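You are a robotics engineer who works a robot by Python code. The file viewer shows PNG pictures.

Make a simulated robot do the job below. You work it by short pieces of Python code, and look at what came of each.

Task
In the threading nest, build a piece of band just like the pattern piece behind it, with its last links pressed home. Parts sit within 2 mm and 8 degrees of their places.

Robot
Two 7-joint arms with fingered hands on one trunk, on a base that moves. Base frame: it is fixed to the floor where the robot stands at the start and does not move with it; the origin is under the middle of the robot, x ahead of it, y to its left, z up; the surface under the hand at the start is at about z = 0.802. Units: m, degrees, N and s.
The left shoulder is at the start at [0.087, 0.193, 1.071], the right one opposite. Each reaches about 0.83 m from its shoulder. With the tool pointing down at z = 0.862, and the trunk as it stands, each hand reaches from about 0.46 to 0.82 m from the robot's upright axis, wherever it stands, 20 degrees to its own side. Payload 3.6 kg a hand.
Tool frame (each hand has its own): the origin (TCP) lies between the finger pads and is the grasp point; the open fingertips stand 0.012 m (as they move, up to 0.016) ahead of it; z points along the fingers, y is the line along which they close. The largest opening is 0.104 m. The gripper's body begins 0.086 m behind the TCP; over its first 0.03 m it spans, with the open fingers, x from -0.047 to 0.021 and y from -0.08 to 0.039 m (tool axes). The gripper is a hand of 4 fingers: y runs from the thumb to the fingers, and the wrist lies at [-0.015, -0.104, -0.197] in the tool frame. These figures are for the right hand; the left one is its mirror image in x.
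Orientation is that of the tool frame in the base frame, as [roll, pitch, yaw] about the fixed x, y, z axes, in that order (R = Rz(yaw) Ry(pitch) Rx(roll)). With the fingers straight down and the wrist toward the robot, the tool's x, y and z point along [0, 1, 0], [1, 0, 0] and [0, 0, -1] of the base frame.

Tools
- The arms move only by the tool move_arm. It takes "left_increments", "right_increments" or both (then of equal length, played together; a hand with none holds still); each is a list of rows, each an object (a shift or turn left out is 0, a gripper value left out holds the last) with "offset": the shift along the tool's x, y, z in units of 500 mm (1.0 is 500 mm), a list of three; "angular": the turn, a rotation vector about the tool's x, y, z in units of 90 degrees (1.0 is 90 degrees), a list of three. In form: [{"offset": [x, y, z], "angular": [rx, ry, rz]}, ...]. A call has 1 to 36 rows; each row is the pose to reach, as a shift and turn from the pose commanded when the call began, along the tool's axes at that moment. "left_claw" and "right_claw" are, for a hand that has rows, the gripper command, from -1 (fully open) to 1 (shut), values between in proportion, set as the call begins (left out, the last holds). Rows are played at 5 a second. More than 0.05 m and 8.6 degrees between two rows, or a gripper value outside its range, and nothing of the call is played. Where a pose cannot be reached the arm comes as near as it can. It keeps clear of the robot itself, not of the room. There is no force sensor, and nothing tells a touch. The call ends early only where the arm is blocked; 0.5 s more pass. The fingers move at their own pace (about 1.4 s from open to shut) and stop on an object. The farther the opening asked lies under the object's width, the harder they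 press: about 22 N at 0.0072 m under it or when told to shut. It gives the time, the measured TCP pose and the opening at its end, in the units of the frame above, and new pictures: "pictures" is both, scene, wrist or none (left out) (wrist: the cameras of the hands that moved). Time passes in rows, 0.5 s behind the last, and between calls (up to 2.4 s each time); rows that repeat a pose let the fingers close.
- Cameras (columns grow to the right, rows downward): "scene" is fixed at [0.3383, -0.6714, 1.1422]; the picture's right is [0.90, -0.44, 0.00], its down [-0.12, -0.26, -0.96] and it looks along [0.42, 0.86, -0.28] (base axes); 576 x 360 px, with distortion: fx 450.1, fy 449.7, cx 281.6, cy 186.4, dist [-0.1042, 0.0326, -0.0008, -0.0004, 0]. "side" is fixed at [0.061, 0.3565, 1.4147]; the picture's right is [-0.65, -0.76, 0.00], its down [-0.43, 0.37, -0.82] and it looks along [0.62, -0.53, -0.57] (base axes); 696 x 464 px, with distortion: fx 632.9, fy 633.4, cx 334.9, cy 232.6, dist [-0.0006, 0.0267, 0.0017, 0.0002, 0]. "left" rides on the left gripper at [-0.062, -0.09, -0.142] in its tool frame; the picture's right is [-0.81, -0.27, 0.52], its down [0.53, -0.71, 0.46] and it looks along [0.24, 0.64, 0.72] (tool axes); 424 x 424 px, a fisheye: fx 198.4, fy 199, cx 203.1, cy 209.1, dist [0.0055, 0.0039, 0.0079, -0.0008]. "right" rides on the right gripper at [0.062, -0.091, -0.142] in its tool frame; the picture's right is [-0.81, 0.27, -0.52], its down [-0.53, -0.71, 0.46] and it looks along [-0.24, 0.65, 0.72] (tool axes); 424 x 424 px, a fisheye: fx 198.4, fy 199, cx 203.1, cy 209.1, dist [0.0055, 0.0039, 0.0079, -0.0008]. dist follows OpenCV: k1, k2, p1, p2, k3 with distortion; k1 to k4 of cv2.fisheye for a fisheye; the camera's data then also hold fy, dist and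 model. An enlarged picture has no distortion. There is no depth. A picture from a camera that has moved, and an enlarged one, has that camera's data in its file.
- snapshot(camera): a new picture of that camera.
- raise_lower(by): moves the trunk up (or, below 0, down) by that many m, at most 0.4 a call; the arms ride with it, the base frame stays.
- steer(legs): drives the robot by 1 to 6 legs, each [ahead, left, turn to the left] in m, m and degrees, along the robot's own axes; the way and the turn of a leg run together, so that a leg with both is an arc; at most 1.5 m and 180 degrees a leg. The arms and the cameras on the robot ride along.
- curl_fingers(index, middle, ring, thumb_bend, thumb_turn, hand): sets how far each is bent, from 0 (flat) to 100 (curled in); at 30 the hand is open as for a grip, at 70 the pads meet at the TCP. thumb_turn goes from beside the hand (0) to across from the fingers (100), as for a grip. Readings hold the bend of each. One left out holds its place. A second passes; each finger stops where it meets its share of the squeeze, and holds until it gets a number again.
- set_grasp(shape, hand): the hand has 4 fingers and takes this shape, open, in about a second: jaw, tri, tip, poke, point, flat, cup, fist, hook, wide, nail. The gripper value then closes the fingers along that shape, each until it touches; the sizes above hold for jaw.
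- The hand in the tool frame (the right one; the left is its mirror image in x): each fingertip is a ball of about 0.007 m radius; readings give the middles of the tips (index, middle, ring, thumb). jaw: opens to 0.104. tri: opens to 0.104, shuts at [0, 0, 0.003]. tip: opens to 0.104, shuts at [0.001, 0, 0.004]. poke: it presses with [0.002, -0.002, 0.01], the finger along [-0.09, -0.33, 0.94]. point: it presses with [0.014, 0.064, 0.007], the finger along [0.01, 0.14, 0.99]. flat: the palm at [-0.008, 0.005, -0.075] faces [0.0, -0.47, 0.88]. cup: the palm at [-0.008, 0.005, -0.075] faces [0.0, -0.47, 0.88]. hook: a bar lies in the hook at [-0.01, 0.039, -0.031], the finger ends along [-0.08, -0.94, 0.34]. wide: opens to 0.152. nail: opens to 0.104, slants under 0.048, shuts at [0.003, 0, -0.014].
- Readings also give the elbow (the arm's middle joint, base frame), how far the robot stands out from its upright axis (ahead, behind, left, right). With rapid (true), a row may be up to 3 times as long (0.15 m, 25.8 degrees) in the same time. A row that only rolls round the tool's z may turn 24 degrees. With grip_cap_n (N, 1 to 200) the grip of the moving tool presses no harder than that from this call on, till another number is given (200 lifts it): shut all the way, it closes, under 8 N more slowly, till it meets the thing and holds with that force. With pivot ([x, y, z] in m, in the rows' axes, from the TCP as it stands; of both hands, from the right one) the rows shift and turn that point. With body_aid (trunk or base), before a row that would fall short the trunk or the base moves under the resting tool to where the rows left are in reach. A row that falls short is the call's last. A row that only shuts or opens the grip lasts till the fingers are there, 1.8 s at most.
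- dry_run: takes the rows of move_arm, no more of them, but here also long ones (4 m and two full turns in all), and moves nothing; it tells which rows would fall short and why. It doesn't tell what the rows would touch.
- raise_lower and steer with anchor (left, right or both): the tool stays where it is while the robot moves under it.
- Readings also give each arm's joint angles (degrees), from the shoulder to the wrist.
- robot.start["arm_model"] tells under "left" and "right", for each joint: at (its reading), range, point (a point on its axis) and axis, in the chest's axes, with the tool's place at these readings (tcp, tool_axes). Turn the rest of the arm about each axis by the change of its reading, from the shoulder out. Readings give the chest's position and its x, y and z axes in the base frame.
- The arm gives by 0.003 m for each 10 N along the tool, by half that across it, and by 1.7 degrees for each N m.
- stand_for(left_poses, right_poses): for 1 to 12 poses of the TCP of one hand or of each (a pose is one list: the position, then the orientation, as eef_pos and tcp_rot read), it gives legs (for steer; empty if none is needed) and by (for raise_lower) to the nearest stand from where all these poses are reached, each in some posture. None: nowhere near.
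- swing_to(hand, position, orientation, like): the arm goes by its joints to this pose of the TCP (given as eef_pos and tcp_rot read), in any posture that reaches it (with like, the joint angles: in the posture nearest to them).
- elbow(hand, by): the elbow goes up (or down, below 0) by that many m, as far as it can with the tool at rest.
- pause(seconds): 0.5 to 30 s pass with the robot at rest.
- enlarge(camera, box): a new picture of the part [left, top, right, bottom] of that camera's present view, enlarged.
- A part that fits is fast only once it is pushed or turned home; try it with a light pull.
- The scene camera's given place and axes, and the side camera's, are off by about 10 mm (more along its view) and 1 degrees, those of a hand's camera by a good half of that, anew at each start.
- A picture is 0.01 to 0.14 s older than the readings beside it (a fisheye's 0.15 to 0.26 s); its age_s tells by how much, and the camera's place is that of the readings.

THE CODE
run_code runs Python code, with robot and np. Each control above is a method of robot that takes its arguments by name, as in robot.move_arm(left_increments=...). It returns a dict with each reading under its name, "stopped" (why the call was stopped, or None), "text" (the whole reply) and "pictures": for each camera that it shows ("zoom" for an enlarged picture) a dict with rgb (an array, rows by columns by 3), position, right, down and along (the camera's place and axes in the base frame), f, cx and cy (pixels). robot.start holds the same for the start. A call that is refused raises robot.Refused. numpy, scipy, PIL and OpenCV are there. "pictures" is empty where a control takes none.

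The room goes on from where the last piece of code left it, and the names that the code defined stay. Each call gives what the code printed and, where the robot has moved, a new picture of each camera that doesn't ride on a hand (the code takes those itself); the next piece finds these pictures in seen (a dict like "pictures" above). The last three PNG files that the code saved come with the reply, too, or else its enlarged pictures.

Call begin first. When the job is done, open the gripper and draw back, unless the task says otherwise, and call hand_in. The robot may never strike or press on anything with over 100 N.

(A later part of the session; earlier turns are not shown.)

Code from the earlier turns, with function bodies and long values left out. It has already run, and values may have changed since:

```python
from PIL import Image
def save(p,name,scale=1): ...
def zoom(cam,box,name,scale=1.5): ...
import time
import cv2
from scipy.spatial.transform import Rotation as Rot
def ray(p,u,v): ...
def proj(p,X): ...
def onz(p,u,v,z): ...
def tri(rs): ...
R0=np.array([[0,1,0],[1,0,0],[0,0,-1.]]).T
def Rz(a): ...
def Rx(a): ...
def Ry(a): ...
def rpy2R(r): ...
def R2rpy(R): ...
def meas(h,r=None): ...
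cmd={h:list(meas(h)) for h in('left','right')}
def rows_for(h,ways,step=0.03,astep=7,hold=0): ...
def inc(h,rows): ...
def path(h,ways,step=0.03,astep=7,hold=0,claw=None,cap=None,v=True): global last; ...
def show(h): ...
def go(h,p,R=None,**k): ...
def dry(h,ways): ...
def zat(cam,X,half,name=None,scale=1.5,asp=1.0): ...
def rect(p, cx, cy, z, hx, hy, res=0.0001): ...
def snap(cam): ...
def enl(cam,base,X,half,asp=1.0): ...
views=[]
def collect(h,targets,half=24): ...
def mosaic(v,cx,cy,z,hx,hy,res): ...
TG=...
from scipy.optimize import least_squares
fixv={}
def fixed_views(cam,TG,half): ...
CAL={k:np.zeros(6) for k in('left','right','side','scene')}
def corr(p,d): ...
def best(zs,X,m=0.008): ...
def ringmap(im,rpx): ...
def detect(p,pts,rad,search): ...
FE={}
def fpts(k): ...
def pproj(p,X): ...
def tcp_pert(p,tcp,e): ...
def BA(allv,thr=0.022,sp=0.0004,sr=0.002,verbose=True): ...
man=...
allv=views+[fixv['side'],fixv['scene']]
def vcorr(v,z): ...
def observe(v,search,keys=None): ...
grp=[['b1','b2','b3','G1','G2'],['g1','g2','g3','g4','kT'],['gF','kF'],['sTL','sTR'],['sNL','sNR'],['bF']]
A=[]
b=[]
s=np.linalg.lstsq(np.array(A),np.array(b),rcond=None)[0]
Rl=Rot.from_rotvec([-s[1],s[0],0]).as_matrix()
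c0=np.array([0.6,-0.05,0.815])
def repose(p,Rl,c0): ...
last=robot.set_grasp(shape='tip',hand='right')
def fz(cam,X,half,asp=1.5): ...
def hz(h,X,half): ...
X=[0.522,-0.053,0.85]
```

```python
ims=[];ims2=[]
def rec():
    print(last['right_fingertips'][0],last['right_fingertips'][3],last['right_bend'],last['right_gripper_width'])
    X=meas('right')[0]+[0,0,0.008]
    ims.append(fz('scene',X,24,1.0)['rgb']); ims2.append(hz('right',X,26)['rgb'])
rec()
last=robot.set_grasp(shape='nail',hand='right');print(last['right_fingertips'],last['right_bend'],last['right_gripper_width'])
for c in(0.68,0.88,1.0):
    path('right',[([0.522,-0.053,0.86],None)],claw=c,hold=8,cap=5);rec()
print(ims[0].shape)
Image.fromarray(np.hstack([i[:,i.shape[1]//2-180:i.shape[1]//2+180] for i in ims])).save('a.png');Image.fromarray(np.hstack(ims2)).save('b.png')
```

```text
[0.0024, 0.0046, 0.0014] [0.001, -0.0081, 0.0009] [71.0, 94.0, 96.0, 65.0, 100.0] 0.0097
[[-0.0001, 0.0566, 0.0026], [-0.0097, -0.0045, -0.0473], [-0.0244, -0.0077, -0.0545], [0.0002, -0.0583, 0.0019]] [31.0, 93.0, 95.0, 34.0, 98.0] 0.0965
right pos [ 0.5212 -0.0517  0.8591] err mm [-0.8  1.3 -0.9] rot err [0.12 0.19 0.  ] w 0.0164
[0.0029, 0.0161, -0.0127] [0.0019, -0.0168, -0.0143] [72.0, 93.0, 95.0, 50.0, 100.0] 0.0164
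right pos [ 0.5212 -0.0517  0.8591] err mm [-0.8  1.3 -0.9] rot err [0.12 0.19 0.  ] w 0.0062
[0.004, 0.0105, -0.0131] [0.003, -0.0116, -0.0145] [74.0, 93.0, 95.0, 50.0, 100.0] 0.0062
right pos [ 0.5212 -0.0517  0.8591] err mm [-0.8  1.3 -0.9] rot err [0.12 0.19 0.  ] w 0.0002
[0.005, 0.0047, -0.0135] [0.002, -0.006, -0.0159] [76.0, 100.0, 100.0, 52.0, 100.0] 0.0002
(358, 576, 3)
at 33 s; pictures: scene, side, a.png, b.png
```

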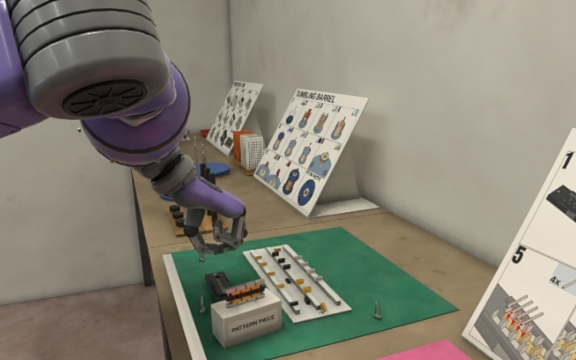

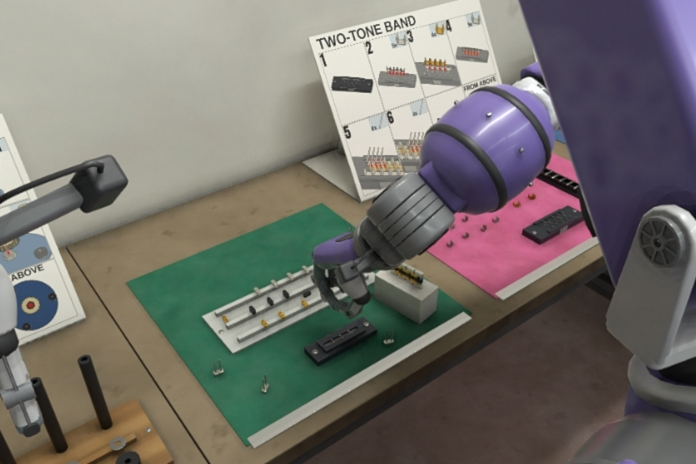

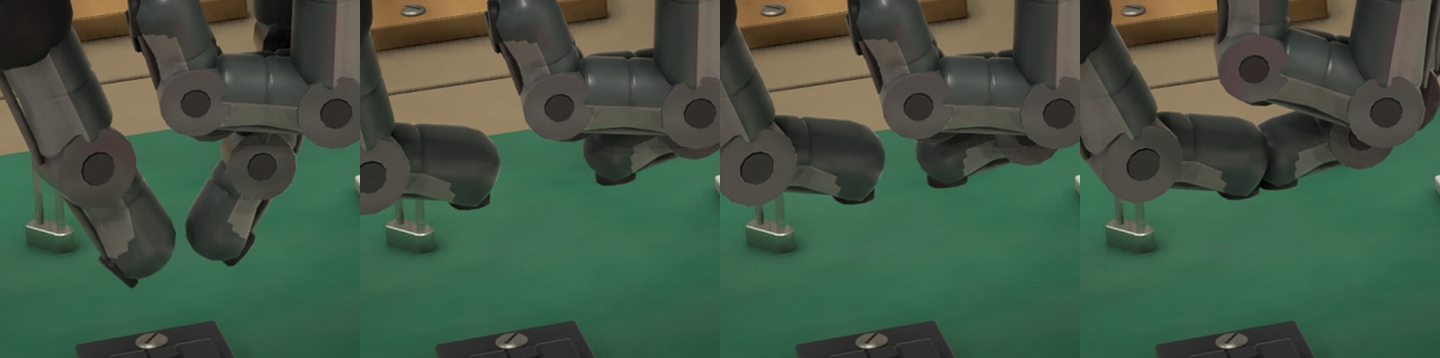

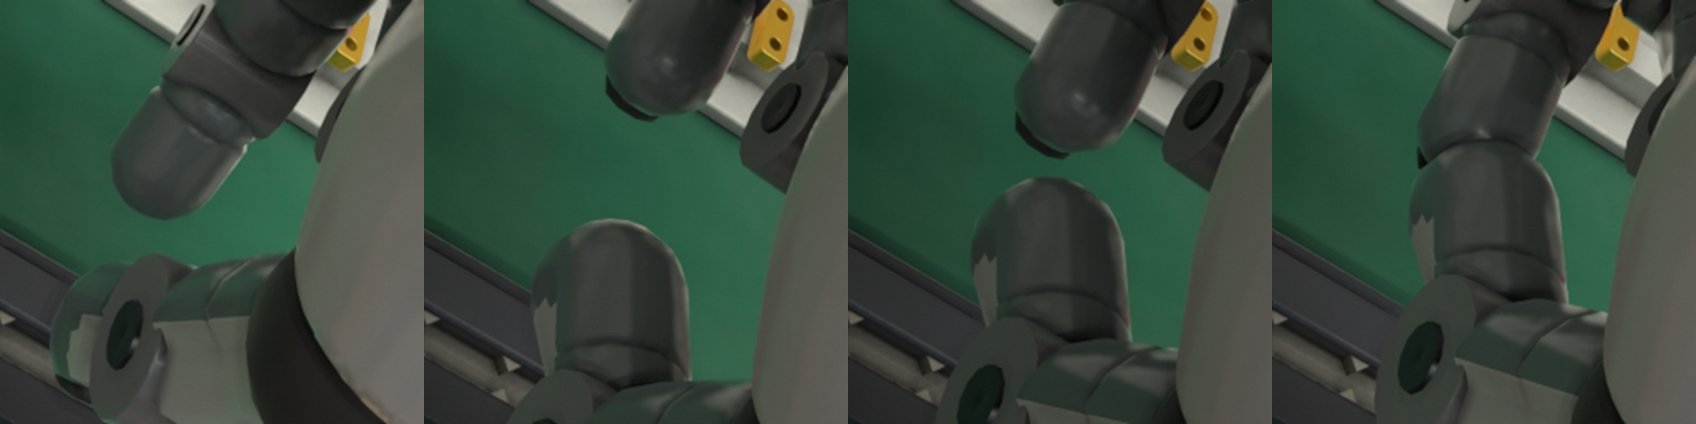

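```python
LASTE={'right':np.zeros(6),'left':np.zeros(6)}
def solve_e(v,thr=0.018):
    o=[(k,o) for k,o in v['obs'].items() if o[2]>thr]
    if len(o)<2: return None
    p0=corr(o[0][1][0],CAL[v['h']]);X0=np.array([FE[k]['c'] for k,_ in o])
    n=np.array([(q[1]-[q[0]['cx'],q[0]['cy']])/q[0]['f'] for _,q in o])
    def res(e):
        p=tcp_pert(p0,v['pose'][0],e);c=(X0-p['position'])@np.array([p['right'],p['down'],p['along']]).T
        return np.r_[((c[:,:2]/c[:,2:]-n)*c[:,2:]).ravel()/0.00006,e/np.array([.0015]*3+[.004,.004,.015])]
    s=least_squares(res,v['e'],loss='soft_l1',x_scale=0.001)
    s=least_squares(res,s.x,loss='cauchy',f_scale=2,x_scale=0.001)
    v['e']=s.x;r=np.linalg.norm(s.fun[:-6].reshape(-1,2),axis=1)*0.06
    v['res']={k:round(float(x),2) for (k,_),x in zip(o,r)}
    return s.x
def locate(h,TGs,half=36,v_=False):
    global last
    b=snap(h);bc=corr(b,CAL[h])
    zs=[z for z in(enl(h,bc,X,half) for X in TGs) if z is not None]
    # TCP reading that belongs to the pictures
    v={'base':b,'z':zs,'pose':meas(h),'h':h,'e':np.zeros(6)}
    v['obs']=observe(v,0.0045);solve_e(v,0.024)
    v['obs']=observe(v,0.001);solve_e(v)
    v['p']=v['pose'][0]+v['e'][:3];v['R']=Rot.from_rotvec(v['e'][3:]).as_matrix()@v['pose'][1]
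    v['dp']=v['p']-cmd[h][0];v['dr']=np.degrees(Rot.from_matrix(v['R']@cmd[h][1].T).as_rotvec())
    if v_: print('true-cmd',np.round(v['dp']*1e3,2),np.round(v['dr'],2),v.get('res'))
    return v
last=robot.set_grasp(shape='tip',hand='right')
path('right',[([0.522,-0.053,0.86],None)],claw=0.88,hold=8,cap=5)
TN=[[0.521,-0.052,0.813],[0.625,-0.02,0.818],[0.64,0.03,0.812]]
P0=np.array([0.522,-0.053,0.86])
t=time.time();v=locate('right',TN,45,True);print(time.time()-t,[int(z['f']) for z in v['z']])
for d in [(0,0,0),(.5,0,0),(1,0,0),(2,0,0),(1.5,0,0),(1,0,0),(0,0,0),(0,.5,0),(0,1,0),(0,2,0),(0,1.5,0),(0,1,0),(0,0,0),(0,0,-1),(0,0,-2),(0,0,-4),(0,0,-3),(0,0,0)]:
    go('right',P0+np.array(d)*1e-3,v=False)
    v=locate('right',TN,45)
    print(d,'true',np.round((v['p']-P0)*1e3,2),'rot',np.round(v['dr'],2),'read',np.round((v['pose'][0]-P0)*1e3,1),len(v['res']))
```

```text
right pos [ 0.5212 -0.0517  0.8591] err mm [-0.8  1.3 -0.9] rot err [0.12 0.19 0.  ] w 0.0046
true-cmd [-1.1   0.52 -0.75] [ 0.19 -0.05  0.23] {'gF': 0.03, 'b1': 0.04, 'b2': 0.03, 'b3': 0.07, 'g1': 0.05, 'g2': 0.02, 'g3': 0.04, 'kF': 0.02, 'sTL': 0.02, 'sNL': 0.06, 'sNR': 0.09}
3.4760019779205322 [832, 870, 793]
(0, 0, 0) true [-1.09  0.51 -0.79] rot [ 0.19 -0.06  0.23] read [-0.8  1.3 -0.9] 11
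(0.5, 0, 0) true [-1.09  0.5  -0.77] rot [ 0.21 -0.05  0.24] read [-0.8  1.3 -0.9] 11
(1, 0, 0) true [-2.04 -0.34 -1.46] rot [0.24 0.08 0.22] read [ 1.   0.3 -1. ] 11
(2, 0, 0) true [-2.06 -1.04  0.96] rot [ 0.24  0.16 -0.12] read [1.4 0.4 1.6] 11
(1.5, 0, 0) true [-0.55 -0.42  0.96] rot [0.13 0.08 0.08] read [1.4 0.5 1.6] 11
(1, 0, 0) true [ 1.64 -0.29 -0.79] rot [0.27 0.1  0.12] read [ 0.7 -0.3  0.3] 11
(0, 0, 0) true [-0.49  0.82 -1.33] rot [0.27 0.12 0.12] read [-0.2  1.6  0.3] 11
(0, 0.5, 0) true [-1.46  1.18 -1.11] rot [0.27 0.14 0.08] read [-0.2  1.7  0.4] 11
(0, 1, 0) true [-1.63  0.72 -1.11] rot [0.33 0.05 0.19] read [-0.1  2.7  0.5] 11
(0, 2, 0) true [-0.8   0.72  0.23] rot [0.24 0.08 0.17] read [ 0.6  3.1 -0.7] 11
(0, 1.5, 0) true [0.34 2.47 0.89] rot [ 0.21 -0.17  0.03] read [ 0.9  2.1 -0.5] 11
(0, 1, 0) true [-0.13  1.5   0.76] rot [ 0.21 -0.19  0.03] read [ 0.9  2.1 -0.4] 11
(0, 0, 0) true [ 0.7   1.25 -1.52] rot [ 0.19 -0.16 -0.  ] read [-0.1  0.8 -0.1] 11
(0, 0, -1) true [-1.47 -0.69 -0.4 ] rot [ 0.13 -0.07 -0.09] read [-0.3  0.8 -0.7] 11
(0, 0, -2) true [-1.05 -0.03 -0.13] rot [ 0.17 -0.13 -0.02] read [ 0.   1.6 -1. ] 11
(0, 0, -4) true [-1.    0.9  -2.66] rot [ 0.1  -0.1   0.06] read [-0.5  1.3 -3.7] 11
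(0, 0, -3) true [-1.06  0.69 -4.81] rot [ 0.2  -0.15  0.  ] read [ 0.   0.6 -3.4] 11
(0, 0, 0) true [-2.9  -1.72 -1.6 ] rot [0.19 0.15 0.  ] read [-1.7  0.3 -0.1] 11
at 45 s; pictures: scene, side, 277_zoom.png, 278_zoom.png, 279_zoom.png
```

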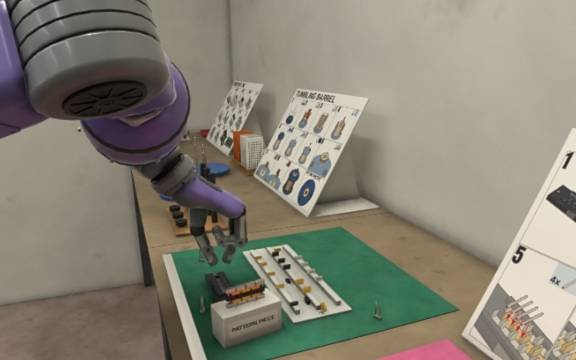

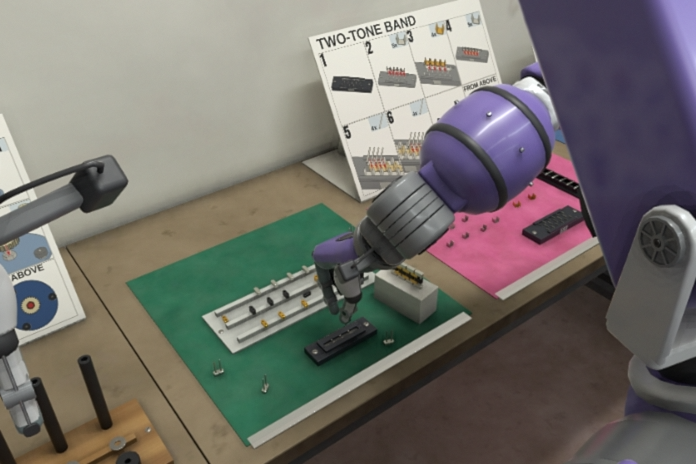

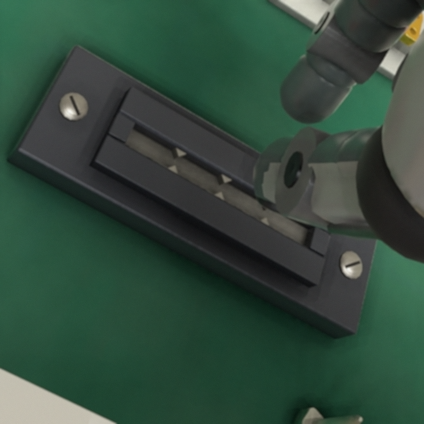

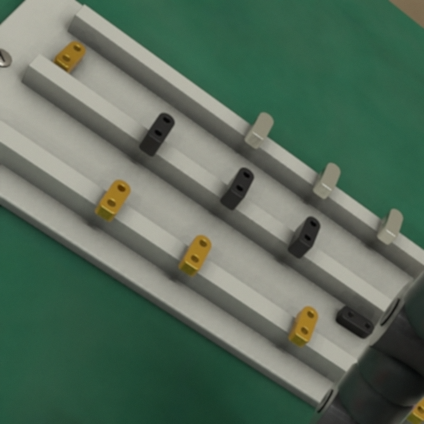

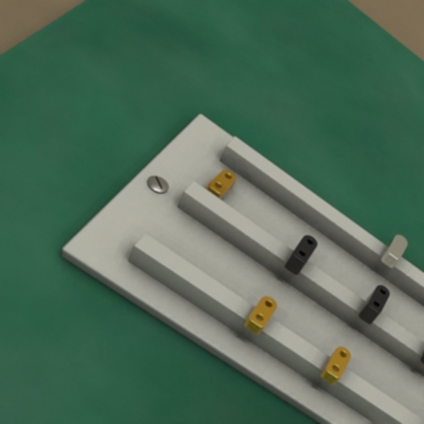

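```python
def blank(): Image.new('RGB',(8,8)).save('a.png')
def rep(tag):
    v=locate('right',TN,45)
    print(tag,'t %.1f'%last['time_s'],'true',np.round((v['p']-P0)*1e3,2),'rot',np.round(v['dr'],2),'read',np.round((v['pose'][0]-P0)*1e3,1),last['right_joint angles'])
    return v
for d in [(0,0,0),(2,0,0),(2,2,0),(2,2,-3)]:
    go('right',P0+np.array(d)*1e-3,v=False);rep(d)
    for i in range(3):
        last=robot.pause(seconds=0.5 if i<2 else 2);rep('   pause')
blank()
```

```text
(0, 0, 0) t 45.2 true [-2.97 -1.69  0.04] rot [0.18 0.13 0.01] read [-1.6  0.2 -0.1] [146.5, 28.7, -117.6, 118.7, -119.2, 70.6, -76.8]
   pause t 45.7 true [-3.03 -1.74 -0.17] rot [0.18 0.12 0.02] read [-1.7  0.2 -0.2] [146.5, 28.7, -117.6, 118.7, -119.2, 70.6, -76.8]
   pause t 46.2 true [-3.07 -1.63 -0.12] rot [ 0.27 -0.05  0.22] read [-1.7  0.3 -0.2] [146.5, 28.7, -117.6, 118.7, -119.2, 70.6, -76.8]
   pause t 48.2 true [-3.05 -1.74 -0.14] rot [ 0.27 -0.07  0.22] read [-1.7  0.2 -0.2] [146.5, 28.7, -117.6, 118.7, -119.2, 70.6, -76.8]
(2, 0, 0) t 48.7 true [ 0.75 -0.15  0.27] rot [ 0.21 -0.19  0.29] read [ 2.5  0.  -0.3] [146.5, 28.8, -117.6, 118.4, -119.1, 70.4, -77.2]
   pause t 49.2 true [ 1.79 -0.75  0.04] rot [ 0.13 -0.03  0.17] read [ 2.5 -0.1 -0.4] [146.5, 28.8, -117.6, 118.4, -119.1, 70.4, -77.2]
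   pause t 49.7 true [ 1.78 -0.71  0.1 ] rot [ 0.12 -0.02  0.16] read [ 2.5 -0.1 -0.4] [146.5, 28.8, -117.6, 118.4, -119.1, 70.4, -77.2]
   pause t 51.7 true [ 1.75 -0.59  0.12] rot [ 0.12 -0.02  0.05] read [ 2.5  0.  -0.4] [146.5, 28.8, -117.6, 118.4, -119.1, 70.4, -77.2]
(2, 2, 0) t 52.3 true [0.27 1.45 0.4 ] rot [0.1  0.08 0.15] read [1.5 3.3 0.4] [146.4, 28.3, -117.4, 118.1, -119.0, 70.5, -77.0]
   pause t 52.8 true [0.31 2.49 0.41] rot [0.22 0.09 0.04] read [1.4 3.2 0.3] [146.4, 28.3, -117.4, 118.1, -119.0, 70.5, -77.0]
   pause t 53.3 true [0.36 2.35 0.45] rot [0.21 0.06 0.06] read [1.5 3.1 0.3] [146.4, 28.3, -117.4, 118.1, -119.0, 70.5, -77.0]
   pause t 55.3 true [0.36 2.4  0.42] rot [0.19 0.06 0.04] read [1.5 3.2 0.3] [146.4, 28.3, -117.4, 118.1, -119.0, 70.5, -77.0]
(2, 2, -3) t 55.8 true [ 0.54  3.1  -1.59] rot [0.26 0.05 0.1 ] read [ 1.3  2.7 -3.3] [146.0, 28.2, -117.6, 118.0, -119.5, 70.4, -76.8]
   pause t 56.3 true [ 0.52  3.15 -3.4 ] rot [0.26 0.08 0.11] read [ 1.2  2.8 -3.2] [146.0, 28.2, -117.6, 118.1, -119.5, 70.4, -76.8]
   pause t 56.8 true [ 0.53  3.12 -3.47] rot [0.26 0.08 0.12] read [ 1.2  2.8 -3.2] [146.0, 28.2, -117.6, 118.1, -119.5, 70.4, -76.8]
   pause t 58.8 true [ 0.64  3.12 -3.47] rot [0.27 0.08 0.11] read [ 1.3  2.8 -3.2] [146.0, 28.2, -117.6, 118.1, -119.5, 70.4, -76.8]
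at 59 s; pictures: scene, side, a.png
```

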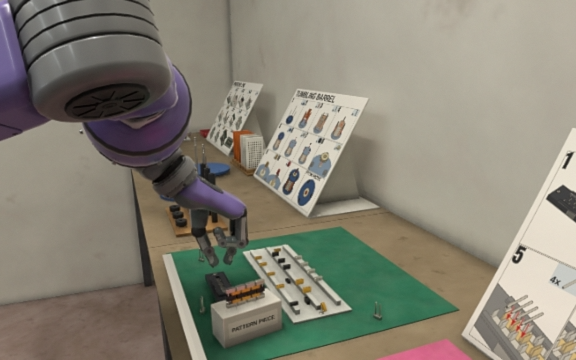

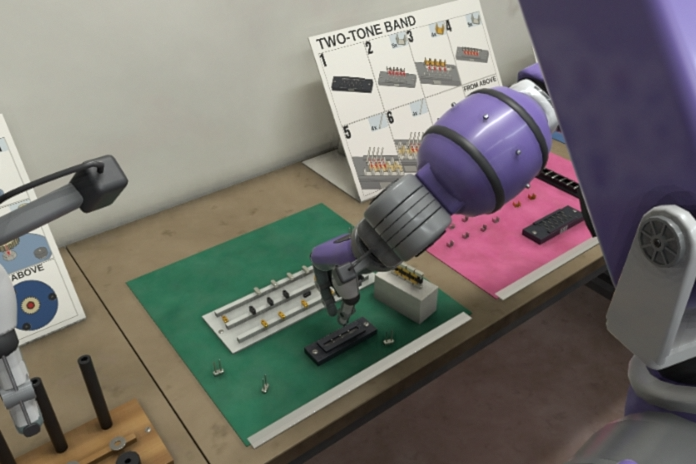

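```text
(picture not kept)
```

```python
def rep(tag):
    v=locate('right',TN[:2],45)
    print(tag,'true-cmd',np.round(v['dp']*1e3,2),'rot',np.round(v['dr'],1),'read-cmd',np.round((v['pose'][0]-cmd['right'][0])*1e3,1),last['right_joint angles'])
    return v
for k in range(2):
    path('right',[(P0+[0,0,0.025],None),(P0+[0,0,0.006],None,0.004)],hold=3,v=False);rep('start')
    for i in range(1,13):
        go('right',P0+[0,0,0.006-0.0007*i],hold=3,v=False);rep(i)
blank()
```

```text
start true-cmd [-1.13 -0.61 -0.9 ] rot [0.1 0.  0.2] read-cmd [-0.6 -0.4 -0.2] [146.8, 29.2, -116.7, 118.8, -118.4, 71.1, -77.7]
1 true-cmd [-0.51 -0.94 -0.45] rot [ 0.2 -0.   0.1] read-cmd [-0.1  0.7  0.6] [146.7, 29.1, -116.7, 118.8, -118.5, 71.1, -77.6]
2 true-cmd [-0.51 -0.94  0.36] rot [ 0.2 -0.1  0.1] read-cmd [-0.1  0.7  1.4] [146.7, 29.1, -116.7, 118.8, -118.5, 71.1, -77.6]
3 true-cmd [-0.03 -0.39 -1.62] rot [0.3 0.  0.1] read-cmd [ 0.4 -0.4 -0.6] [146.6, 29.1, -116.8, 118.8, -118.7, 71.1, -77.5]
4 true-cmd [ 0.25 -1.39  0.  ] rot [0.2 0.  0.1] read-cmd [-0.1 -0.5 -0.4] [146.5, 29.1, -116.9, 118.8, -118.9, 71.1, -77.4]
5 true-cmd [-0.88  0.49 -1.73] rot [0.2 0.  0.1] read-cmd [-0.9  0.6 -0.8] [147.3, 28.7, -117.8, 118.8, -118.6, 70.3, -76.9]
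6 true-cmd [-0.81  0.36 -0.92] rot [0.2 0.  0.2] read-cmd [-0.8  0.6 -0.1] [147.3, 28.7, -117.8, 118.8, -118.6, 70.3, -76.9]
7 true-cmd [-2.1  -0.87 -0.28] rot [0.2 0.  0. ] read-cmd [-0.5 -0.3 -0.7] [147.1, 28.7, -117.9, 118.8, -118.8, 70.3, -76.8]
8 true-cmd [-1.12 -1.06 -0.59] rot [ 0.1 -0.1  0. ] read-cmd [-0.4  0.1 -0.1] [147.0, 28.6, -117.9, 118.8, -119.0, 70.3, -76.7]
9 true-cmd [-1.64 -2.35 -0.86] rot [0.1 0.1 0.1] read-cmd [-0.5 -1.  -0.3] [146.9, 28.6, -118.0, 118.8, -119.1, 70.3, -76.6]
10 true-cmd [-1.73 -2.36 -0.16] rot [0.1 0.  0.1] read-cmd [-0.5 -1.   0.4] [146.9, 28.6, -118.0, 118.8, -119.1, 70.3, -76.6]
11 true-cmd [-1.37 -2.55  0.81] rot [ 0.1 -0.  -0. ] read-cmd [-0.8 -1.1 -0.1] [146.8, 28.6, -118.1, 118.8, -119.3, 70.2, -76.6]
12 true-cmd [-1.37 -2.54  1.49] rot [ 0.1 -0.  -0. ] read-cmd [-0.8 -1.1  0.6] [146.8, 28.6, -118.1, 118.8, -119.3, 70.2, -76.6]
start true-cmd [-0.25 -1.23 -1.04] rot [ 0.1 -0.1  0. ] read-cmd [-0.3 -0.3  0.2] [147.3, 29.0, -117.1, 118.8, -118.1, 70.8, -77.6]
1 true-cmd [-1.37 -0.58 -1.16] rot [ 0.1 -0.1  0. ] read-cmd [-0.3 -0.3 -0.7] [147.2, 29.0, -117.1, 118.8, -118.3, 70.8, -77.5]
2 true-cmd [-1.37 -0.55 -0.36] rot [ 0.1 -0.1  0. ] read-cmd [-0.3 -0.3  0.1] [147.2, 29.0, -117.1, 118.8, -118.3, 70.8, -77.5]
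3 true-cmd [-0.37 -0.41  0.14] rot [0.1 0.  0.1] read-cmd [-0.1  0.3  0.6] [147.1, 29.0, -117.2, 118.8, -118.4, 70.8, -77.4]
4 true-cmd [-1.18 -0.43  0.61] rot [ 0.2 -0.1  0.1] read-cmd [-0.5  0.2  0.5] [147.0, 28.9, -117.3, 118.8, -118.6, 70.7, -77.3]
5 true-cmd [-2.03 -0.22 -1.71] rot [0.1 0.  0.1] read-cmd [ 0.3  0.7 -1.1] [146.8, 28.9, -117.3, 118.8, -118.8, 70.7, -77.2]
6 true-cmd [-2.01 -0.13 -1.15] rot [0.1 0.  0.1] read-cmd [ 0.3  0.8 -0.4] [146.9, 28.9, -117.3, 118.8, -118.8, 70.7, -77.2]
7 true-cmd [-1.82 -0.1  -0.89] rot [ 0.2 -0.1  0.1] read-cmd [-1.   0.3  0. ] [146.7, 28.9, -117.4, 118.8, -118.9, 70.7, -77.1]
8 true-cmd [-1.83 -1.17 -1.28] rot [ 0.2 -0.1  0. ] read-cmd [-0.1 -0.2  0. ] [146.6, 28.9, -117.4, 118.8, -119.1, 70.7, -77.0]
9 true-cmd [-1.84 -1.15 -0.53] rot [ 0.2 -0.   0. ] read-cmd [-0.1 -0.2  0.7] [146.6, 28.9, -117.4, 118.8, -119.1, 70.7, -77.0]
10 true-cmd [-1.62 -2.34  0.09] rot [ 0. -0.  0.] read-cmd [-0.9 -0.7  0.4] [146.5, 28.8, -117.5, 118.7, -119.2, 70.7, -76.9]
11 true-cmd [-1.68 -1.71 -0.8 ] rot [ 0.1 -0.1  0. ] read-cmd [-0.5 -0.3 -0.6] [146.4, 28.8, -117.5, 118.7, -119.4, 70.6, -76.8]
12 true-cmd [-2.28 -1.55 -0.01] rot [0.2 0.1 0. ] read-cmd [ 0.2 -0.2  1. ] [146.2, 28.8, -117.6, 118.7, -119.6, 70.6, -76.7]
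at 84 s; pictures: scene, side, a.png
```

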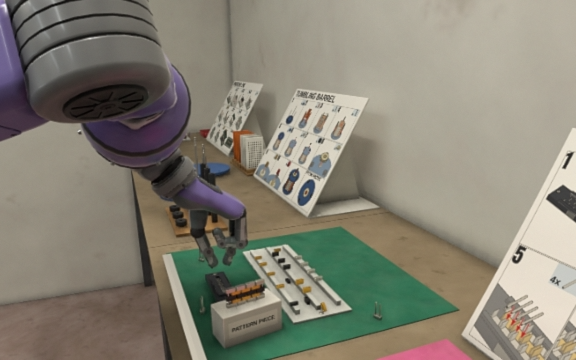

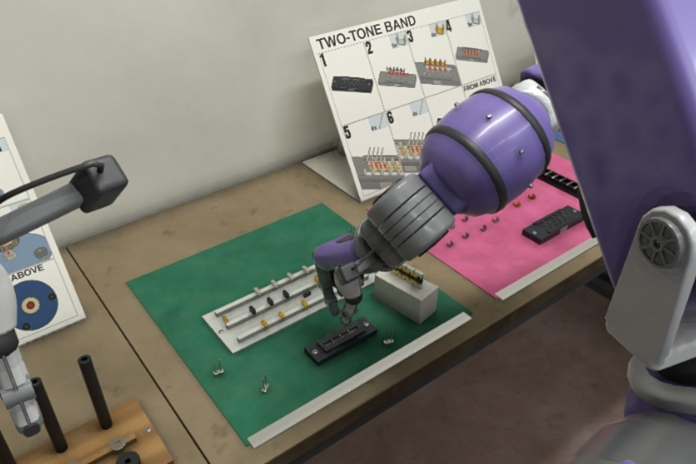

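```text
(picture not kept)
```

```python
ms=[];Rs=[]
for v in views:
    b=v['base'];p,R=v['pose']
    m=R.T@(np.array(b['position'])-p);Rc=R.T@np.array([b['right'],b['down'],b['along']]).T
    ms.append(m);Rs.append(Rc);print(np.round(m*1e3,2),np.round(Rot.from_matrix(Rc).as_euler('xyz',degrees=True),2),np.round((np.array(v['z'][0]['position'])-b['position'])*1e3,2),np.round((np.array(v['z'][-1]['position'])-b['position'])*1e3,2))
for i in range(3):
    b=snap('right');print(b['position'],b['along'])
print(meas('right')[0],meas('right')[1].T@(np.array(b['position'])-meas('right')[0]))
blank()
```

```text
[  64.74  -90.46 -142.36] [ 32.2   31.07 161.17] [0. 0. 0.] [0. 0. 0.]
[  62.54  -89.85 -139.64] [ 32.08  31.17 161.01] [0. 0. 0.] [0. 0. 0.]
[  63.24  -90.86 -141.16] [ 32.1   31.24 161.05] [0. 0. 0.] [0. 0. 0.]
[  63.32  -89.12 -142.25] [ 32.15  31.15 161.27] [0. 0. 0.] [0. 0. 0.]
[  63.74  -90.33 -142.97] [ 32.3   31.12 161.2 ] [0. 0. 0.] [0. 0. 0.]
[  62.2   -93.4  -142.48] [ 32.04  31.1  161.27] [0. 0. 0.] [0. 0. 0.]
[  62.1   -91.55 -142.38] [ 32.12  30.98 161.22] [0. 0. 0.] [0. 0. 0.]
[  62.75  -91.3  -140.89] [ 32.16  31.26 161.31] [0. 0. 0.] [0. 0. 0.]
[  63.91  -92.5  -140.38] [ 32.18  31.21 161.35] [0. 0. 0.] [0. 0. 0.]
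[0.4389 0.0182 0.9999] [ 0.6185 -0.2997 -0.7264]
[0.4389 0.0182 0.9999] [ 0.6185 -0.2997 -0.7264]
[0.4389 0.0182 0.9999] [ 0.6185 -0.2997 -0.7264]
[ 0.5222 -0.0532  0.8586] [ 0.0638 -0.0899 -0.1409]
at 84 s; pictures: a.png
```

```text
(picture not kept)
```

```python
MT={'right':np.mean(ms,0)};MR={'right':Rot.from_matrix(np.array(Rs)).mean().as_matrix()}
MT['left']=MT['right']*[-1,1,1]
b=robot.start['pictures']['left'];MR['left']=Rot.from_matrix(rpy2R(robot.start['left_tcp_rot']).T@np.array([b['right'],b['down'],b['along']]).T).as_matrix()
def setpose(z,h,pose):
    z['position']=pose[0]+pose[1]@MT[h];z['right'],z['down'],z['along']=(pose[1]@MR[h]).T
    return z
def grab(h,TGs,half):
    pose=[c.copy() for c in cmd[h]]
    b=setpose(snap(h),h,pose);bc=corr(b,CAL[h]);zs=[]
    for X in TGs:
        hf=half
        if len(X)==4: X,hf=X[:3],X[3]
        z=enl(h,bc,X,hf)
        if z is not None: zs.append(setpose(z,h,pose))
    return {'base':b,'z':zs,'pose':pose,'cmd':pose,'read':meas(h),'h':h,'e':np.zeros(6)}
def locate(h,TGs,half=45,v_=False):
    v=grab(h,TGs,half)
    v['obs']=observe(v,0.0045);solve_e(v,0.024)
    v['obs']=observe(v,0.001);solve_e(v)
    v['p']=v['pose'][0]+v['e'][:3];v['R']=Rot.from_rotvec(v['e'][3:]).as_matrix()@v['pose'][1]
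    v['dp']=v['e'][:3];v['dr']=np.degrees(v['e'][3:])
    if v_: print('true-cmd',np.round(v['dp']*1e3,2),np.round(v['dr'],2),'read-cmd',np.round((v['read'][0]-v['pose'][0])*1e3,1),len(v.get('res',[])))
    return v
go('right',[0.53,-0.055,0.92],v=False)
views2=[]
for P,R in [([0.60,-0.17,0.92],R0),([0.62,-0.06,0.87],Rz(0)@R0),([0.60,-0.08,0.90],Rz(28)@R0),([0.60,-0.10,0.90],Rz(-45)@R0),([0.60,-0.04,0.87],Rz(-90)@R0),([0.56,-0.08,0.90],Rz(-90)@R0),([0.57,-0.06,0.90],Rz(-20)@Ry(-20)@R0),([0.60,-0.08,0.90],Rz(-20)@Rx(20)@R0),([0.60,-0.08,0.90],Rz(-10)@Rx(-15)@R0),([0.522,-0.053,0.87],Rz(-5)@R0)]:
    r=go('right',P,R,hold=4,v=False)
    if r['stopped']: break
    views2.append(locate('right',TG,26,True))
allv=views2+[fixv['side'],fixv['scene']]
BA(allv,0.02,0.0005,0.002)
blank()
```

```text
true-cmd [ 0.07 -1.55 -0.2 ] [-0.15 -0.21  0.23] read-cmd [ 0.  -0.8  0.2] 16
true-cmd [-0.4  -0.2  -0.03] [-0.09 -0.14  0.27] read-cmd [ 0.1  1.  -0.5] 13
true-cmd [ 0.29 -0.48  0.85] [ 0.03 -0.23  0.27] read-cmd [-1.3  0.2  0.8] 16
true-cmd [-1.54  0.91 -0.34] [ 0.12 -0.08  0.58] read-cmd [-0.7  1.  -0.4] 14
true-cmd [-2.17  1.82 -0.36] [-0.25 -0.2   0.15] read-cmd [-1.7  1.7 -0.7] 11
true-cmd [-1.55  1.33 -0.3 ] [-0.17 -0.25  0.26] read-cmd [ 0.   0.1 -1.5] 14
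true-cmd [-1.13 -0.47 -1.12] [-0.02 -0.09  0.23] read-cmd [ 0.3 -0.3 -0.8] 13
true-cmd [ 0.13 -0.24 -0.41] [ 0.06 -0.21  0.21] read-cmd [-0.2 -0.3 -0.5] 12
true-cmd [-0.84 -0.83  0.21] [-0.08  0.    0.16] read-cmd [ 0.  -0.3 -0.3] 13
true-cmd [-0.62 -0.2  -0.92] [ 0.03 -0.4   0.35] read-cmd [ 0.3  0.1 -0.1] 10
right [-3.22  0.66 -3.  ] [ 0.23 -0.57 -0.24]
scene [-4.55 -5.15  7.93] [ 0.97 -0.58  0.2 ]
side [ 3.88 -4.71  3.82] [-0.31  0.11  1.11]
right 16 rms 0.041 e [ 0.27 -0.58 -0.19] [-0.13 -0.01 -0.05]  meas+e-cmd [ 0.27 -0.58 -0.19]
right 13 rms 0.042 e [-0.17  0.18  0.18] [-0.05  0.01  0.03]  meas+e-cmd [-0.17  0.18  0.18]
right 16 rms 0.045 e [-0.11  0.1   0.93] [ 0.02 -0.04  0.  ]  meas+e-cmd [-0.11  0.1   0.93]
right 14 rms 0.051 e [-0.19  0.75 -0.19] [0.16 0.09 0.31]  meas+e-cmd [-0.19  0.75 -0.19]
right 11 rms 0.037 e [-0.51  0.02  0.06] [-0.12 -0.02 -0.11]  meas+e-cmd [-0.51  0.02  0.06]
right 14 rms 0.084 e [ 0.29 -0.23  0.03] [-0.05 -0.04  0.01]  meas+e-cmd [ 0.29 -0.23  0.03]
right 13 rms 0.048 e [-0.3  -0.1  -0.76] [ 0.05  0.09 -0.03]  meas+e-cmd [-0.3  -0.1  -0.76]
right 12 rms 0.048 e [ 0.82 -0.23  0.28] [ 0.04 -0.04 -0.06]  meas+e-cmd [ 0.82 -0.23  0.28]
right 13 rms 0.042 e [-0.25 -0.26 -0.11] [-0.05  0.09 -0.07]  meas+e-cmd [-0.25 -0.26 -0.11]
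right 10 rms 0.052 e [ 0.28  0.44 -0.16] [ 0.05 -0.11  0.06]  meas+e-cmd [ 0.28  0.44 -0.16]
side 17 rms 0.025  
scene 9 rms 0.119
at 107 s; pictures: scene, side, a.png
```

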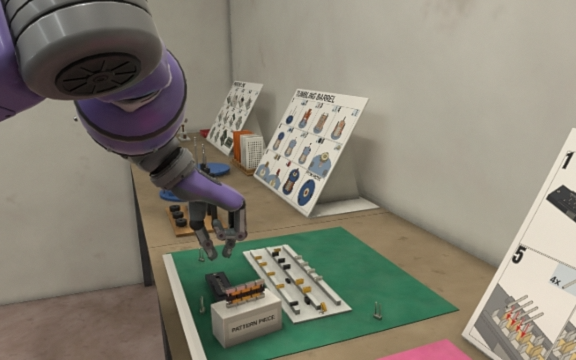

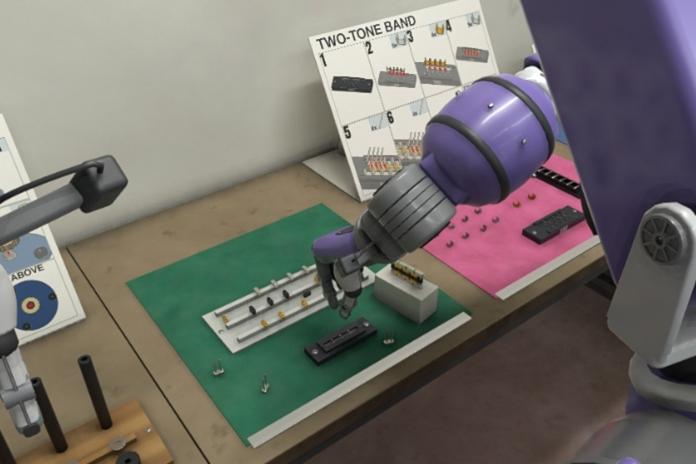

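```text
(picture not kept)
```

```python
for k in FE: print(k,np.round(FE[k]['c']*1e3,2),end='; ')
print()
def rep(tag):
    v=locate('right',TN[:2],45)
    print(tag,'true-P0',np.round((v['p']-P0)*1e3,2),'true-cmd',np.round(v['dp']*1e3,2),'rot',np.round(v['dr'],1))
    return v
for d in [(0,0,6),(0,0,4.5),(0,0,3),(0,0,1.5),(0,0,0),(0,0,-0.5),(0,0,-1),(0,0,-1.5),(0,0,5),(0.3,0,0),(0,0,5),(0.6,0,0),(0,0,5),(0.6,0.4,0),(0,0,5),(-0.3,-0.4,0),(0,0,5),(0,0,0),(1.5,0,0),(0,0,0),(0,1.5,0),(0,0,0)]:
    go('right',P0+np.array(d)*1e-3,hold=3,v=False)
    if d[2]!=5: rep(d)
blank()
```

```text
gF [660.48  38.96 809.68]; b1 [641.14   5.   820.75]; b2 [639.26 -24.42 820.76]; b3 [636.25 -50.58 820.84]; G1 [ 631.38 -106.11  820.77]; G2 [ 628.94 -133.86  820.77]; g1 [609.38   7.79 817.85]; g2 [606.94 -20.   817.79]; g3 [604.06 -58.79 817.75]; g4 [ 599.65 -103.39  817.7 ]; kT [ 594.76 -158.93  817.78]; kF [623.86 -80.02 809.76]; bF [ 620.57 -150.09  812.87]; sTL [645.62  55.66 806.48]; sTR [ 624.67 -184.56  806.32]; sNL [524.8  -11.76 812.84]; sNR [517.33 -97.19 812.75]; 
(0, 0, 6) true-P0 [0.35 0.32 5.73] true-cmd [ 0.35  0.32 -0.27] rot [ 0.  -0.1  0.1]
(0, 0, 4.5) true-P0 [0.41 0.3  4.57] true-cmd [0.41 0.3  0.07] rot [ 0.  -0.2  0.1]
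(0, 0, 3) true-P0 [0.43 0.32 3.23] true-cmd [0.43 0.32 0.23] rot [ 0.  -0.2  0.1]
(0, 0, 1.5) true-P0 [0.19 0.   2.1 ] true-cmd [0.19 0.   0.6 ] rot [ 0.  -0.1  0.1]
(0, 0, 0) true-P0 [0.34 0.04 0.32] true-cmd [0.34 0.04 0.32] rot [ 0.  -0.2  0.1]
(0, 0, -0.5) true-P0 [ 0.28  0.04 -0.55] true-cmd [ 0.28  0.04 -0.05] rot [ 0.  -0.2  0.1]
(0, 0, -1) true-P0 [ 0.2   0.06 -0.44] true-cmd [0.2  0.06 0.56] rot [ 0.  -0.1  0.1]
(0, 0, -1.5) true-P0 [ 0.19  0.05 -0.42] true-cmd [0.19 0.05 1.08] rot [ 0.  -0.1  0.1]
(0.3, 0, 0) true-P0 [0.36 0.   0.45] true-cmd [0.06 0.   0.45] rot [ 0.1 -0.1  0.1]
(0.6, 0, 0) true-P0 [ 0.49 -0.08  0.38] true-cmd [-0.11 -0.08  0.38] rot [ 0.1 -0.1  0.1]
(0.6, 0.4, 0) true-P0 [ 0.56 -0.08  0.2 ] true-cmd [-0.04 -0.48  0.2 ] rot [ 0.1 -0.1  0.1]
(-0.3, -0.4, 0) true-P0 [-0.71 -0.48 -0.  ] true-cmd [-0.41 -0.08 -0.  ] rot [-0.  -0.2  0. ]
(0, 0, 0) true-P0 [-0.26  0.31 -0.11] true-cmd [-0.26  0.31 -0.11] rot [ 0.  -0.2  0.1]
(1.5, 0, 0) true-P0 [ 1.02 -0.22  0.18] true-cmd [-0.48 -0.22  0.18] rot [ 0.  -0.1  0.1]
(0, 0, 0) true-P0 [0.16 0.26 0.1 ] true-cmd [0.16 0.26 0.1 ] rot [ 0.  -0.2  0.1]
(0, 1.5, 0) true-P0 [0.6  1.19 0.09] true-cmd [ 0.6  -0.31  0.09] rot [ 0.  -0.2  0.1]
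(0, 0, 0) true-P0 [-0.11 -0.08  0.06] true-cmd [-0.11 -0.08  0.06] rot [ 0.  -0.2  0.1]
at 126 s; pictures: scene, side, a.png
```

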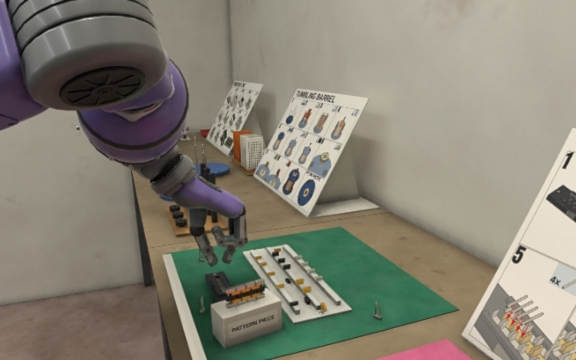

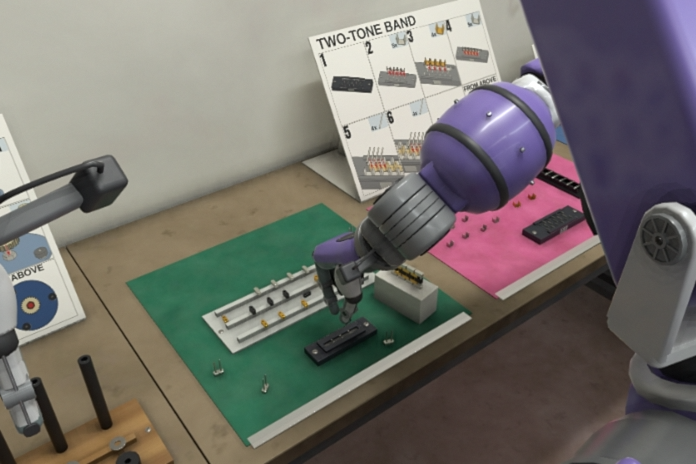

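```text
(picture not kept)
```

```python
DIM=dict(L=6.65,W=2.85,rc=1.2,rh=1.25,rp=0.9,Hp=26.0,Hb=4.5,tap=2.0)
def outline(D,n=1):
    L,W,rc=D['L'],D['W'],D['rc'];P=[];N=[]
    for a in np.linspace(-90,90,13)*np.pi/180: P.append((L-W+W*np.cos(a),W*np.sin(a)));N.append((np.cos(a),np.sin(a)))
    for u in np.linspace(L-W,-L+rc,12)[1:-1]: P.append((u,W));N.append((0,1))
    for a in np.linspace(90,180,4)*np.pi/180: P.append((-L+rc+rc*np.cos(a),W-rc+rc*np.sin(a)));N.append((np.cos(a),np.sin(a)))
    for v in np.linspace(W-rc,-W+rc,6)[1:-1]: P.append((-L,v));N.append((-1,0))
    for a in np.linspace(180,270,4)*np.pi/180: P.append((-L+rc+rc*np.cos(a),-W+rc+rc*np.sin(a)));N.append((np.cos(a),np.sin(a)))
    for u in np.linspace(-L+rc,L-W,12)[1:-1]: P.append((u,-W));N.append((0,-1))
    return np.array(P),np.array(N)
def link_edges(D,H,cam,holes=True,pins=False,base=True):
    # local mm, origin at the bottom centre. returns points, tangents, weights
    P,N=outline(D);n=len(P);T=np.c_[-N[:,1],N[:,0],np.zeros(n)]
    vd=cam[:2]/np.linalg.norm(cam[:2]);fr=N@vd;up=cam[2]>0
    bv=0.09
    X=[];TT=[];Wt=[]
    if base:
        zt,zb=(H-bv,bv) if up else (bv,H-bv)
        X+=[np.c_[P-bv*N,np.full(n,zt)],np.c_[P-bv*N,np.full(n,zb)]];TT+=[T,T]
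        Wt+=[np.where(fr<0,1,0.45),np.where(fr>0.15,1,0)*1.]
        for s in(1,-1):
            nn=s*np.array([-vd[1],vd[0]])
            c=np.array([D['L']-D['W'],0])+D['W']*nn
            c2=np.array([-D['L']+D['rc'],np.sign(nn[1])*(D['W']-D['rc'])])+D['rc']*nn
            if c2@nn>c@nn: c=c2
            zz=np.linspace(0.6,H-0.6,7);X.append(np.c_[np.tile(c,(7,1)),zz]);TT.append(np.tile([0,0,1.],(7,1)));Wt.append(np.ones(7))
    if holes:
        a=np.arange(14)*2*np.pi/14
        for u in(3.5,-3.5):
            X.append(np.c_[u+D['rh']*np.cos(a),D['rh']*np.sin(a),np.full(14,H if up else 0)]);TT.append(np.c_[-np.sin(a),np.cos(a),0*a]);Wt.append(np.ones(14))
    if pins:
        nn=np.array([-vd[1],vd[0]]);zz=np.linspace(H+1.5,D['Hp']-D['tap']-0.5,16)
        v3=cam/np.linalg.norm(cam);ez=np.array([0,0,1.])-v3*v3[2];ez/=np.linalg.norm(ez)
        for u in(3.5,-3.5):
            for s in(1,-1):
                X.append(np.c_[np.tile([u,0]+s*D['rp']*nn,(16,1)),zz]);TT.append(np.tile([0,0,1.],(16,1)));Wt.append(np.ones(16))
            X.append(np.array([[u,0,D['Hp']-0.45]])+0.45*ez);TT.append(np.array([[nn[0],nn[1],0]]));Wt.append(np.array([2.]))
    return np.vstack(X),np.vstack(TT),np.concatenate(Wt)
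def grads(p,sig):
    key=('g',sig)
    if key not in p:
        g=np.sqrt(np.asarray(p['rgb']).astype(np.float32)+4)
        g=cv2.GaussianBlur(g,(0,0),sig)
        p[key]=(cv2.Sobel(g,cv2.CV_32F,1,0,ksize=1)/2,cv2.Sobel(g,cv2.CV_32F,0,1,ksize=1)/2)
    return p[key]
def gsample(p,sig,uv,n):
    gx,gy=grads(p,sig);sh=uv.shape[:-1];m=uv.reshape(-1,uv.shape[-2],2).astype(np.float32)
    a=cv2.remap(gx,m[...,0],m[...,1],cv2.INTER_LINEAR).reshape(*sh,3);b=cv2.remap(gy,m[...,0],m[...,1],cv2.INTER_LINEAR).reshape(*sh,3)
    gn=np.linalg.norm(a*n[...,:1]+b*n[...,1:],axis=-1);gt=np.linalg.norm(-a*n[...,1:]+b*n[...,:1],axis=-1)
    return gn*gn*gn/(gn*gn+gt*gt+1e-9)
def p2d(p,X,T):
    uv=pproj(p,X);t=pproj(p,X+T*1e-4)-uv;l=np.linalg.norm(t,axis=1,keepdims=True)+1e-12;t/=l
    return uv,np.c_[-t[:,1],t[:,0]]
def mmpx(p,X): return 1e3*((np.mean(np.atleast_2d(X),0)-p['position'])@p['along'])/p['f']
def efit(model,x0,pics,sig,wins=(0.8,0.5,0.3,0.25),xp=None):
    # model(x,p)->X,T,W (world, m); x in mm/deg; sig: prior sigmas
    x=np.array(x0,float);sig=np.array(sig,float);xp=x.copy() if xp is None else np.array(xp,float)
    for w in wins:
        data=[]
        for p in pics:
            X,T,W=model(x,p);uv,n=p2d(p,X,T);s=mmpx(p,X)
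            d=np.linspace(-w*1.5,w*1.5,41)/s
            sg=float(np.round(max(0.8,0.13/s),1))
            g=gsample(p,sg,uv[:,None]+d[None,:,None]*n[:,None],n[:,None])*sg
            pk=np.zeros_like(g,bool);pk[:,1:-1]=(g[:,1:-1]>=g[:,:-2])&(g[:,1:-1]>g[:,2:])
            sc=np.sqrt(g)*pk*np.exp(-(d*s/w)**2/2);j=sc.argmax(1).clip(1,39);i=np.arange(len(j))
            den=g[i,j-1]-2*g[i,j]+g[i,j+1];off=np.clip(0.5*(g[i,j-1]-g[i,j+1])/np.where(np.abs(den)<1e-9,-1,den),-1,1)
            tgt=uv+(d[j]+off*(d[1]-d[0]))[:,None]*n
            ww=W*np.clip((g[i,j]-0.04)/0.25,0,1)*(sc[i,j]>0)
            data.append((p,tgt,n,np.sqrt(ww)*s,ww,W))
        def res(y):
            o=[np.sum((pproj(p,model(y,p)[0])-tg)*n,1)*k/0.1 for p,tg,n,k,_,_ in data]
            return np.concatenate(o)
        for it in range(3):
            r=res(x);J=np.stack([(res(x+1e-3*np.eye(len(x))[k])-r)/1e-3 for k in range(len(x))],1)
            cw=1/(1+(r/(w*4))**2)
            Hs=J.T@(J*cw[:,None])+np.diag(1/sig**2)
            x=x-np.linalg.solve(Hs,J.T@(r*cw)+(x-xp)/sig**2)
    q=[]
    for p,tg,n,k,ww,W in data:
        e=np.abs(np.sum((pproj(p,model(x,p)[0])-tg)*n,1))*mmpx(p,model(x,p)[0]);q.append(round(float((ww*(e<0.15)).sum()/max(W.sum(),1e-9)),2))
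    return x,np.sqrt(np.diag(np.linalg.inv(Hs))),q
def poseR(x): return Rz(x[3])@Ry(x[4])@Rx(x[5])
def link_model(H,extra=(),occ=None,**kw):
    def m(x,p):
        D=dict(DIM);D['H']=H
        for i,k in enumerate(extra): D[k]=x[6+i]
        R=poseR(x);c=np.array(x[:3]);cam=R.T@(p['position']*1e3-c)
        X,T,W=link_edges(D,D['H'],cam,**kw)
        X=(c+X@R.T)*1e-3
        if occ is not None: W=W*occ(X,p)
        return X,T@R.T,W
    return m
def coarse(model,x0,pics,rng,step=0.3,yaws=(0,)):
    ax=[np.arange(-r,r+1e-6,step) if r>0 else np.zeros(1) for r in rng]
    G=np.stack(np.meshgrid(*ax,indexing='ij'),-1).reshape(-1,3);bb=(-1,None)
    for yw in yaws:
        x=np.array(x0,float);x[3]+=yw;tot=np.zeros(len(G))
        for p in pics:
            X,T,W=model(x,p);k=W>0
            if k.sum()<3: continue
            X,T,W=X[k],T[k],W[k];uv,n=p2d(p,X,T);c=X.mean(0);sh=pproj(p,c+G*1e-3)-pproj(p,c)
            sg=float(np.round(max(0.8,0.6*step/mmpx(p,X)),1))
            for a in range(0,len(G),20000):
                g=gsample(p,sg,uv[None]+sh[a:a+20000,None],n[None])*sg
                tot[a:a+20000]+=(np.sqrt(np.minimum(g,0.6))*W).sum(1)
        i=tot.argmax()
        if tot[i]>bb[0]: y=x.copy();y[:3]+=G[i];bb=(tot[i],y)
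    return bb[1]
def tile(p,models,center,half=0.012,size=400,draw=True):
    c=pproj(p,center)[0];hp=half*1e3/mmpx(p,center);k=size/(2*hp)
    M=np.array([[k,0,size/2-k*c[0]],[0,k,size/2-k*c[1]]])
    im=cv2.warpAffine(np.asarray(p['rgb']).astype(np.uint8),M,(size,size),flags=cv2.INTER_CUBIC)
    im=(255*(im/255.)**0.8).astype(np.uint8)
    if draw:
      for j,(m,x) in enumerate(models):
        X,T,W=m(x,p)
        for q,w in zip(pproj(p,X)*k+M[:,2],W):
            if w>0: cv2.circle(im,(int(round(q[0]*4)),int(round(q[1]*4))),4,[(255,0,0),(0,120,255),(255,0,255)][j%3],-1,cv2.LINE_AA,2)
    return im
def sheet(tiles,name='a.png',cols=4):
    tiles=list(tiles)
    while len(tiles)%cols and len(tiles)>cols: tiles.append(np.zeros_like(tiles[0]))
    Image.fromarray(np.vstack([np.hstack(tiles[i:i+cols]) for i in range(0,len(tiles),cols)])).save(name)
def vpics(X,vs=None,m=0.012,fmin=900):
    o=[]
    for v in vs or allv:
        p=best([vcorr(v,z) for z in v['z']],X,m)
        if p is not None and p['f']>fmin: o.append(p)
    return o
for k,H in(('g2',4.0),('b2',7.0),('g3',4.0),('b3',7.0)):
    c=FE[k]['c'];pics=vpics(c);m=link_model(H,('H','L','W','rc','rh'))
    x,s,q=efit(m,[*(c*1e3-[0,0,H]),np.degrees(np.arctan2(FE[k]['d'][1],FE[k]['d'][0])),0,0,H,6.65,2.85,1.2,1.25],pics,[1,1,1,5,.01,.01,1,1,1,1,1])
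    print(k,np.round(x,2),q)
sheet([tile(p,[(m,x)],c,0.011,340) for p in pics[-4:]])
```

```text
g2 [607.01 -19.99 813.76  -5.13   0.     0.     3.95   6.58   2.81   1.47   1.22] [0.88, 0.87, 0.71, 0.76, 0.78, 0.84, 0.88, 0.25]
b2 [639.31 -24.39 813.74  -5.11  -0.     0.     6.95   6.56   2.83   1.75   1.1 ] [0.93, 0.93, 0.8, 0.66, 0.79, 0.83, 0.94, 0.89, 0.9, 0.76]
g3 [604.08 -58.8  813.77  -5.02   0.    -0.     3.95   6.57   2.78   1.58   1.22] [0.82, 0.92, 0.91, 0.94, 0.84, 0.89, 0.59]
b3 [636.29 -50.56 813.77  -5.07  -0.     0.     7.     6.55   2.81   1.74   1.13] [0.91, 0.92, 0.85, 0.84, 0.86, 0.64, 0.96, 0.92, 0.96, 0.85, 0.89, 0.76]
at 126 s; pictures: a.png
```

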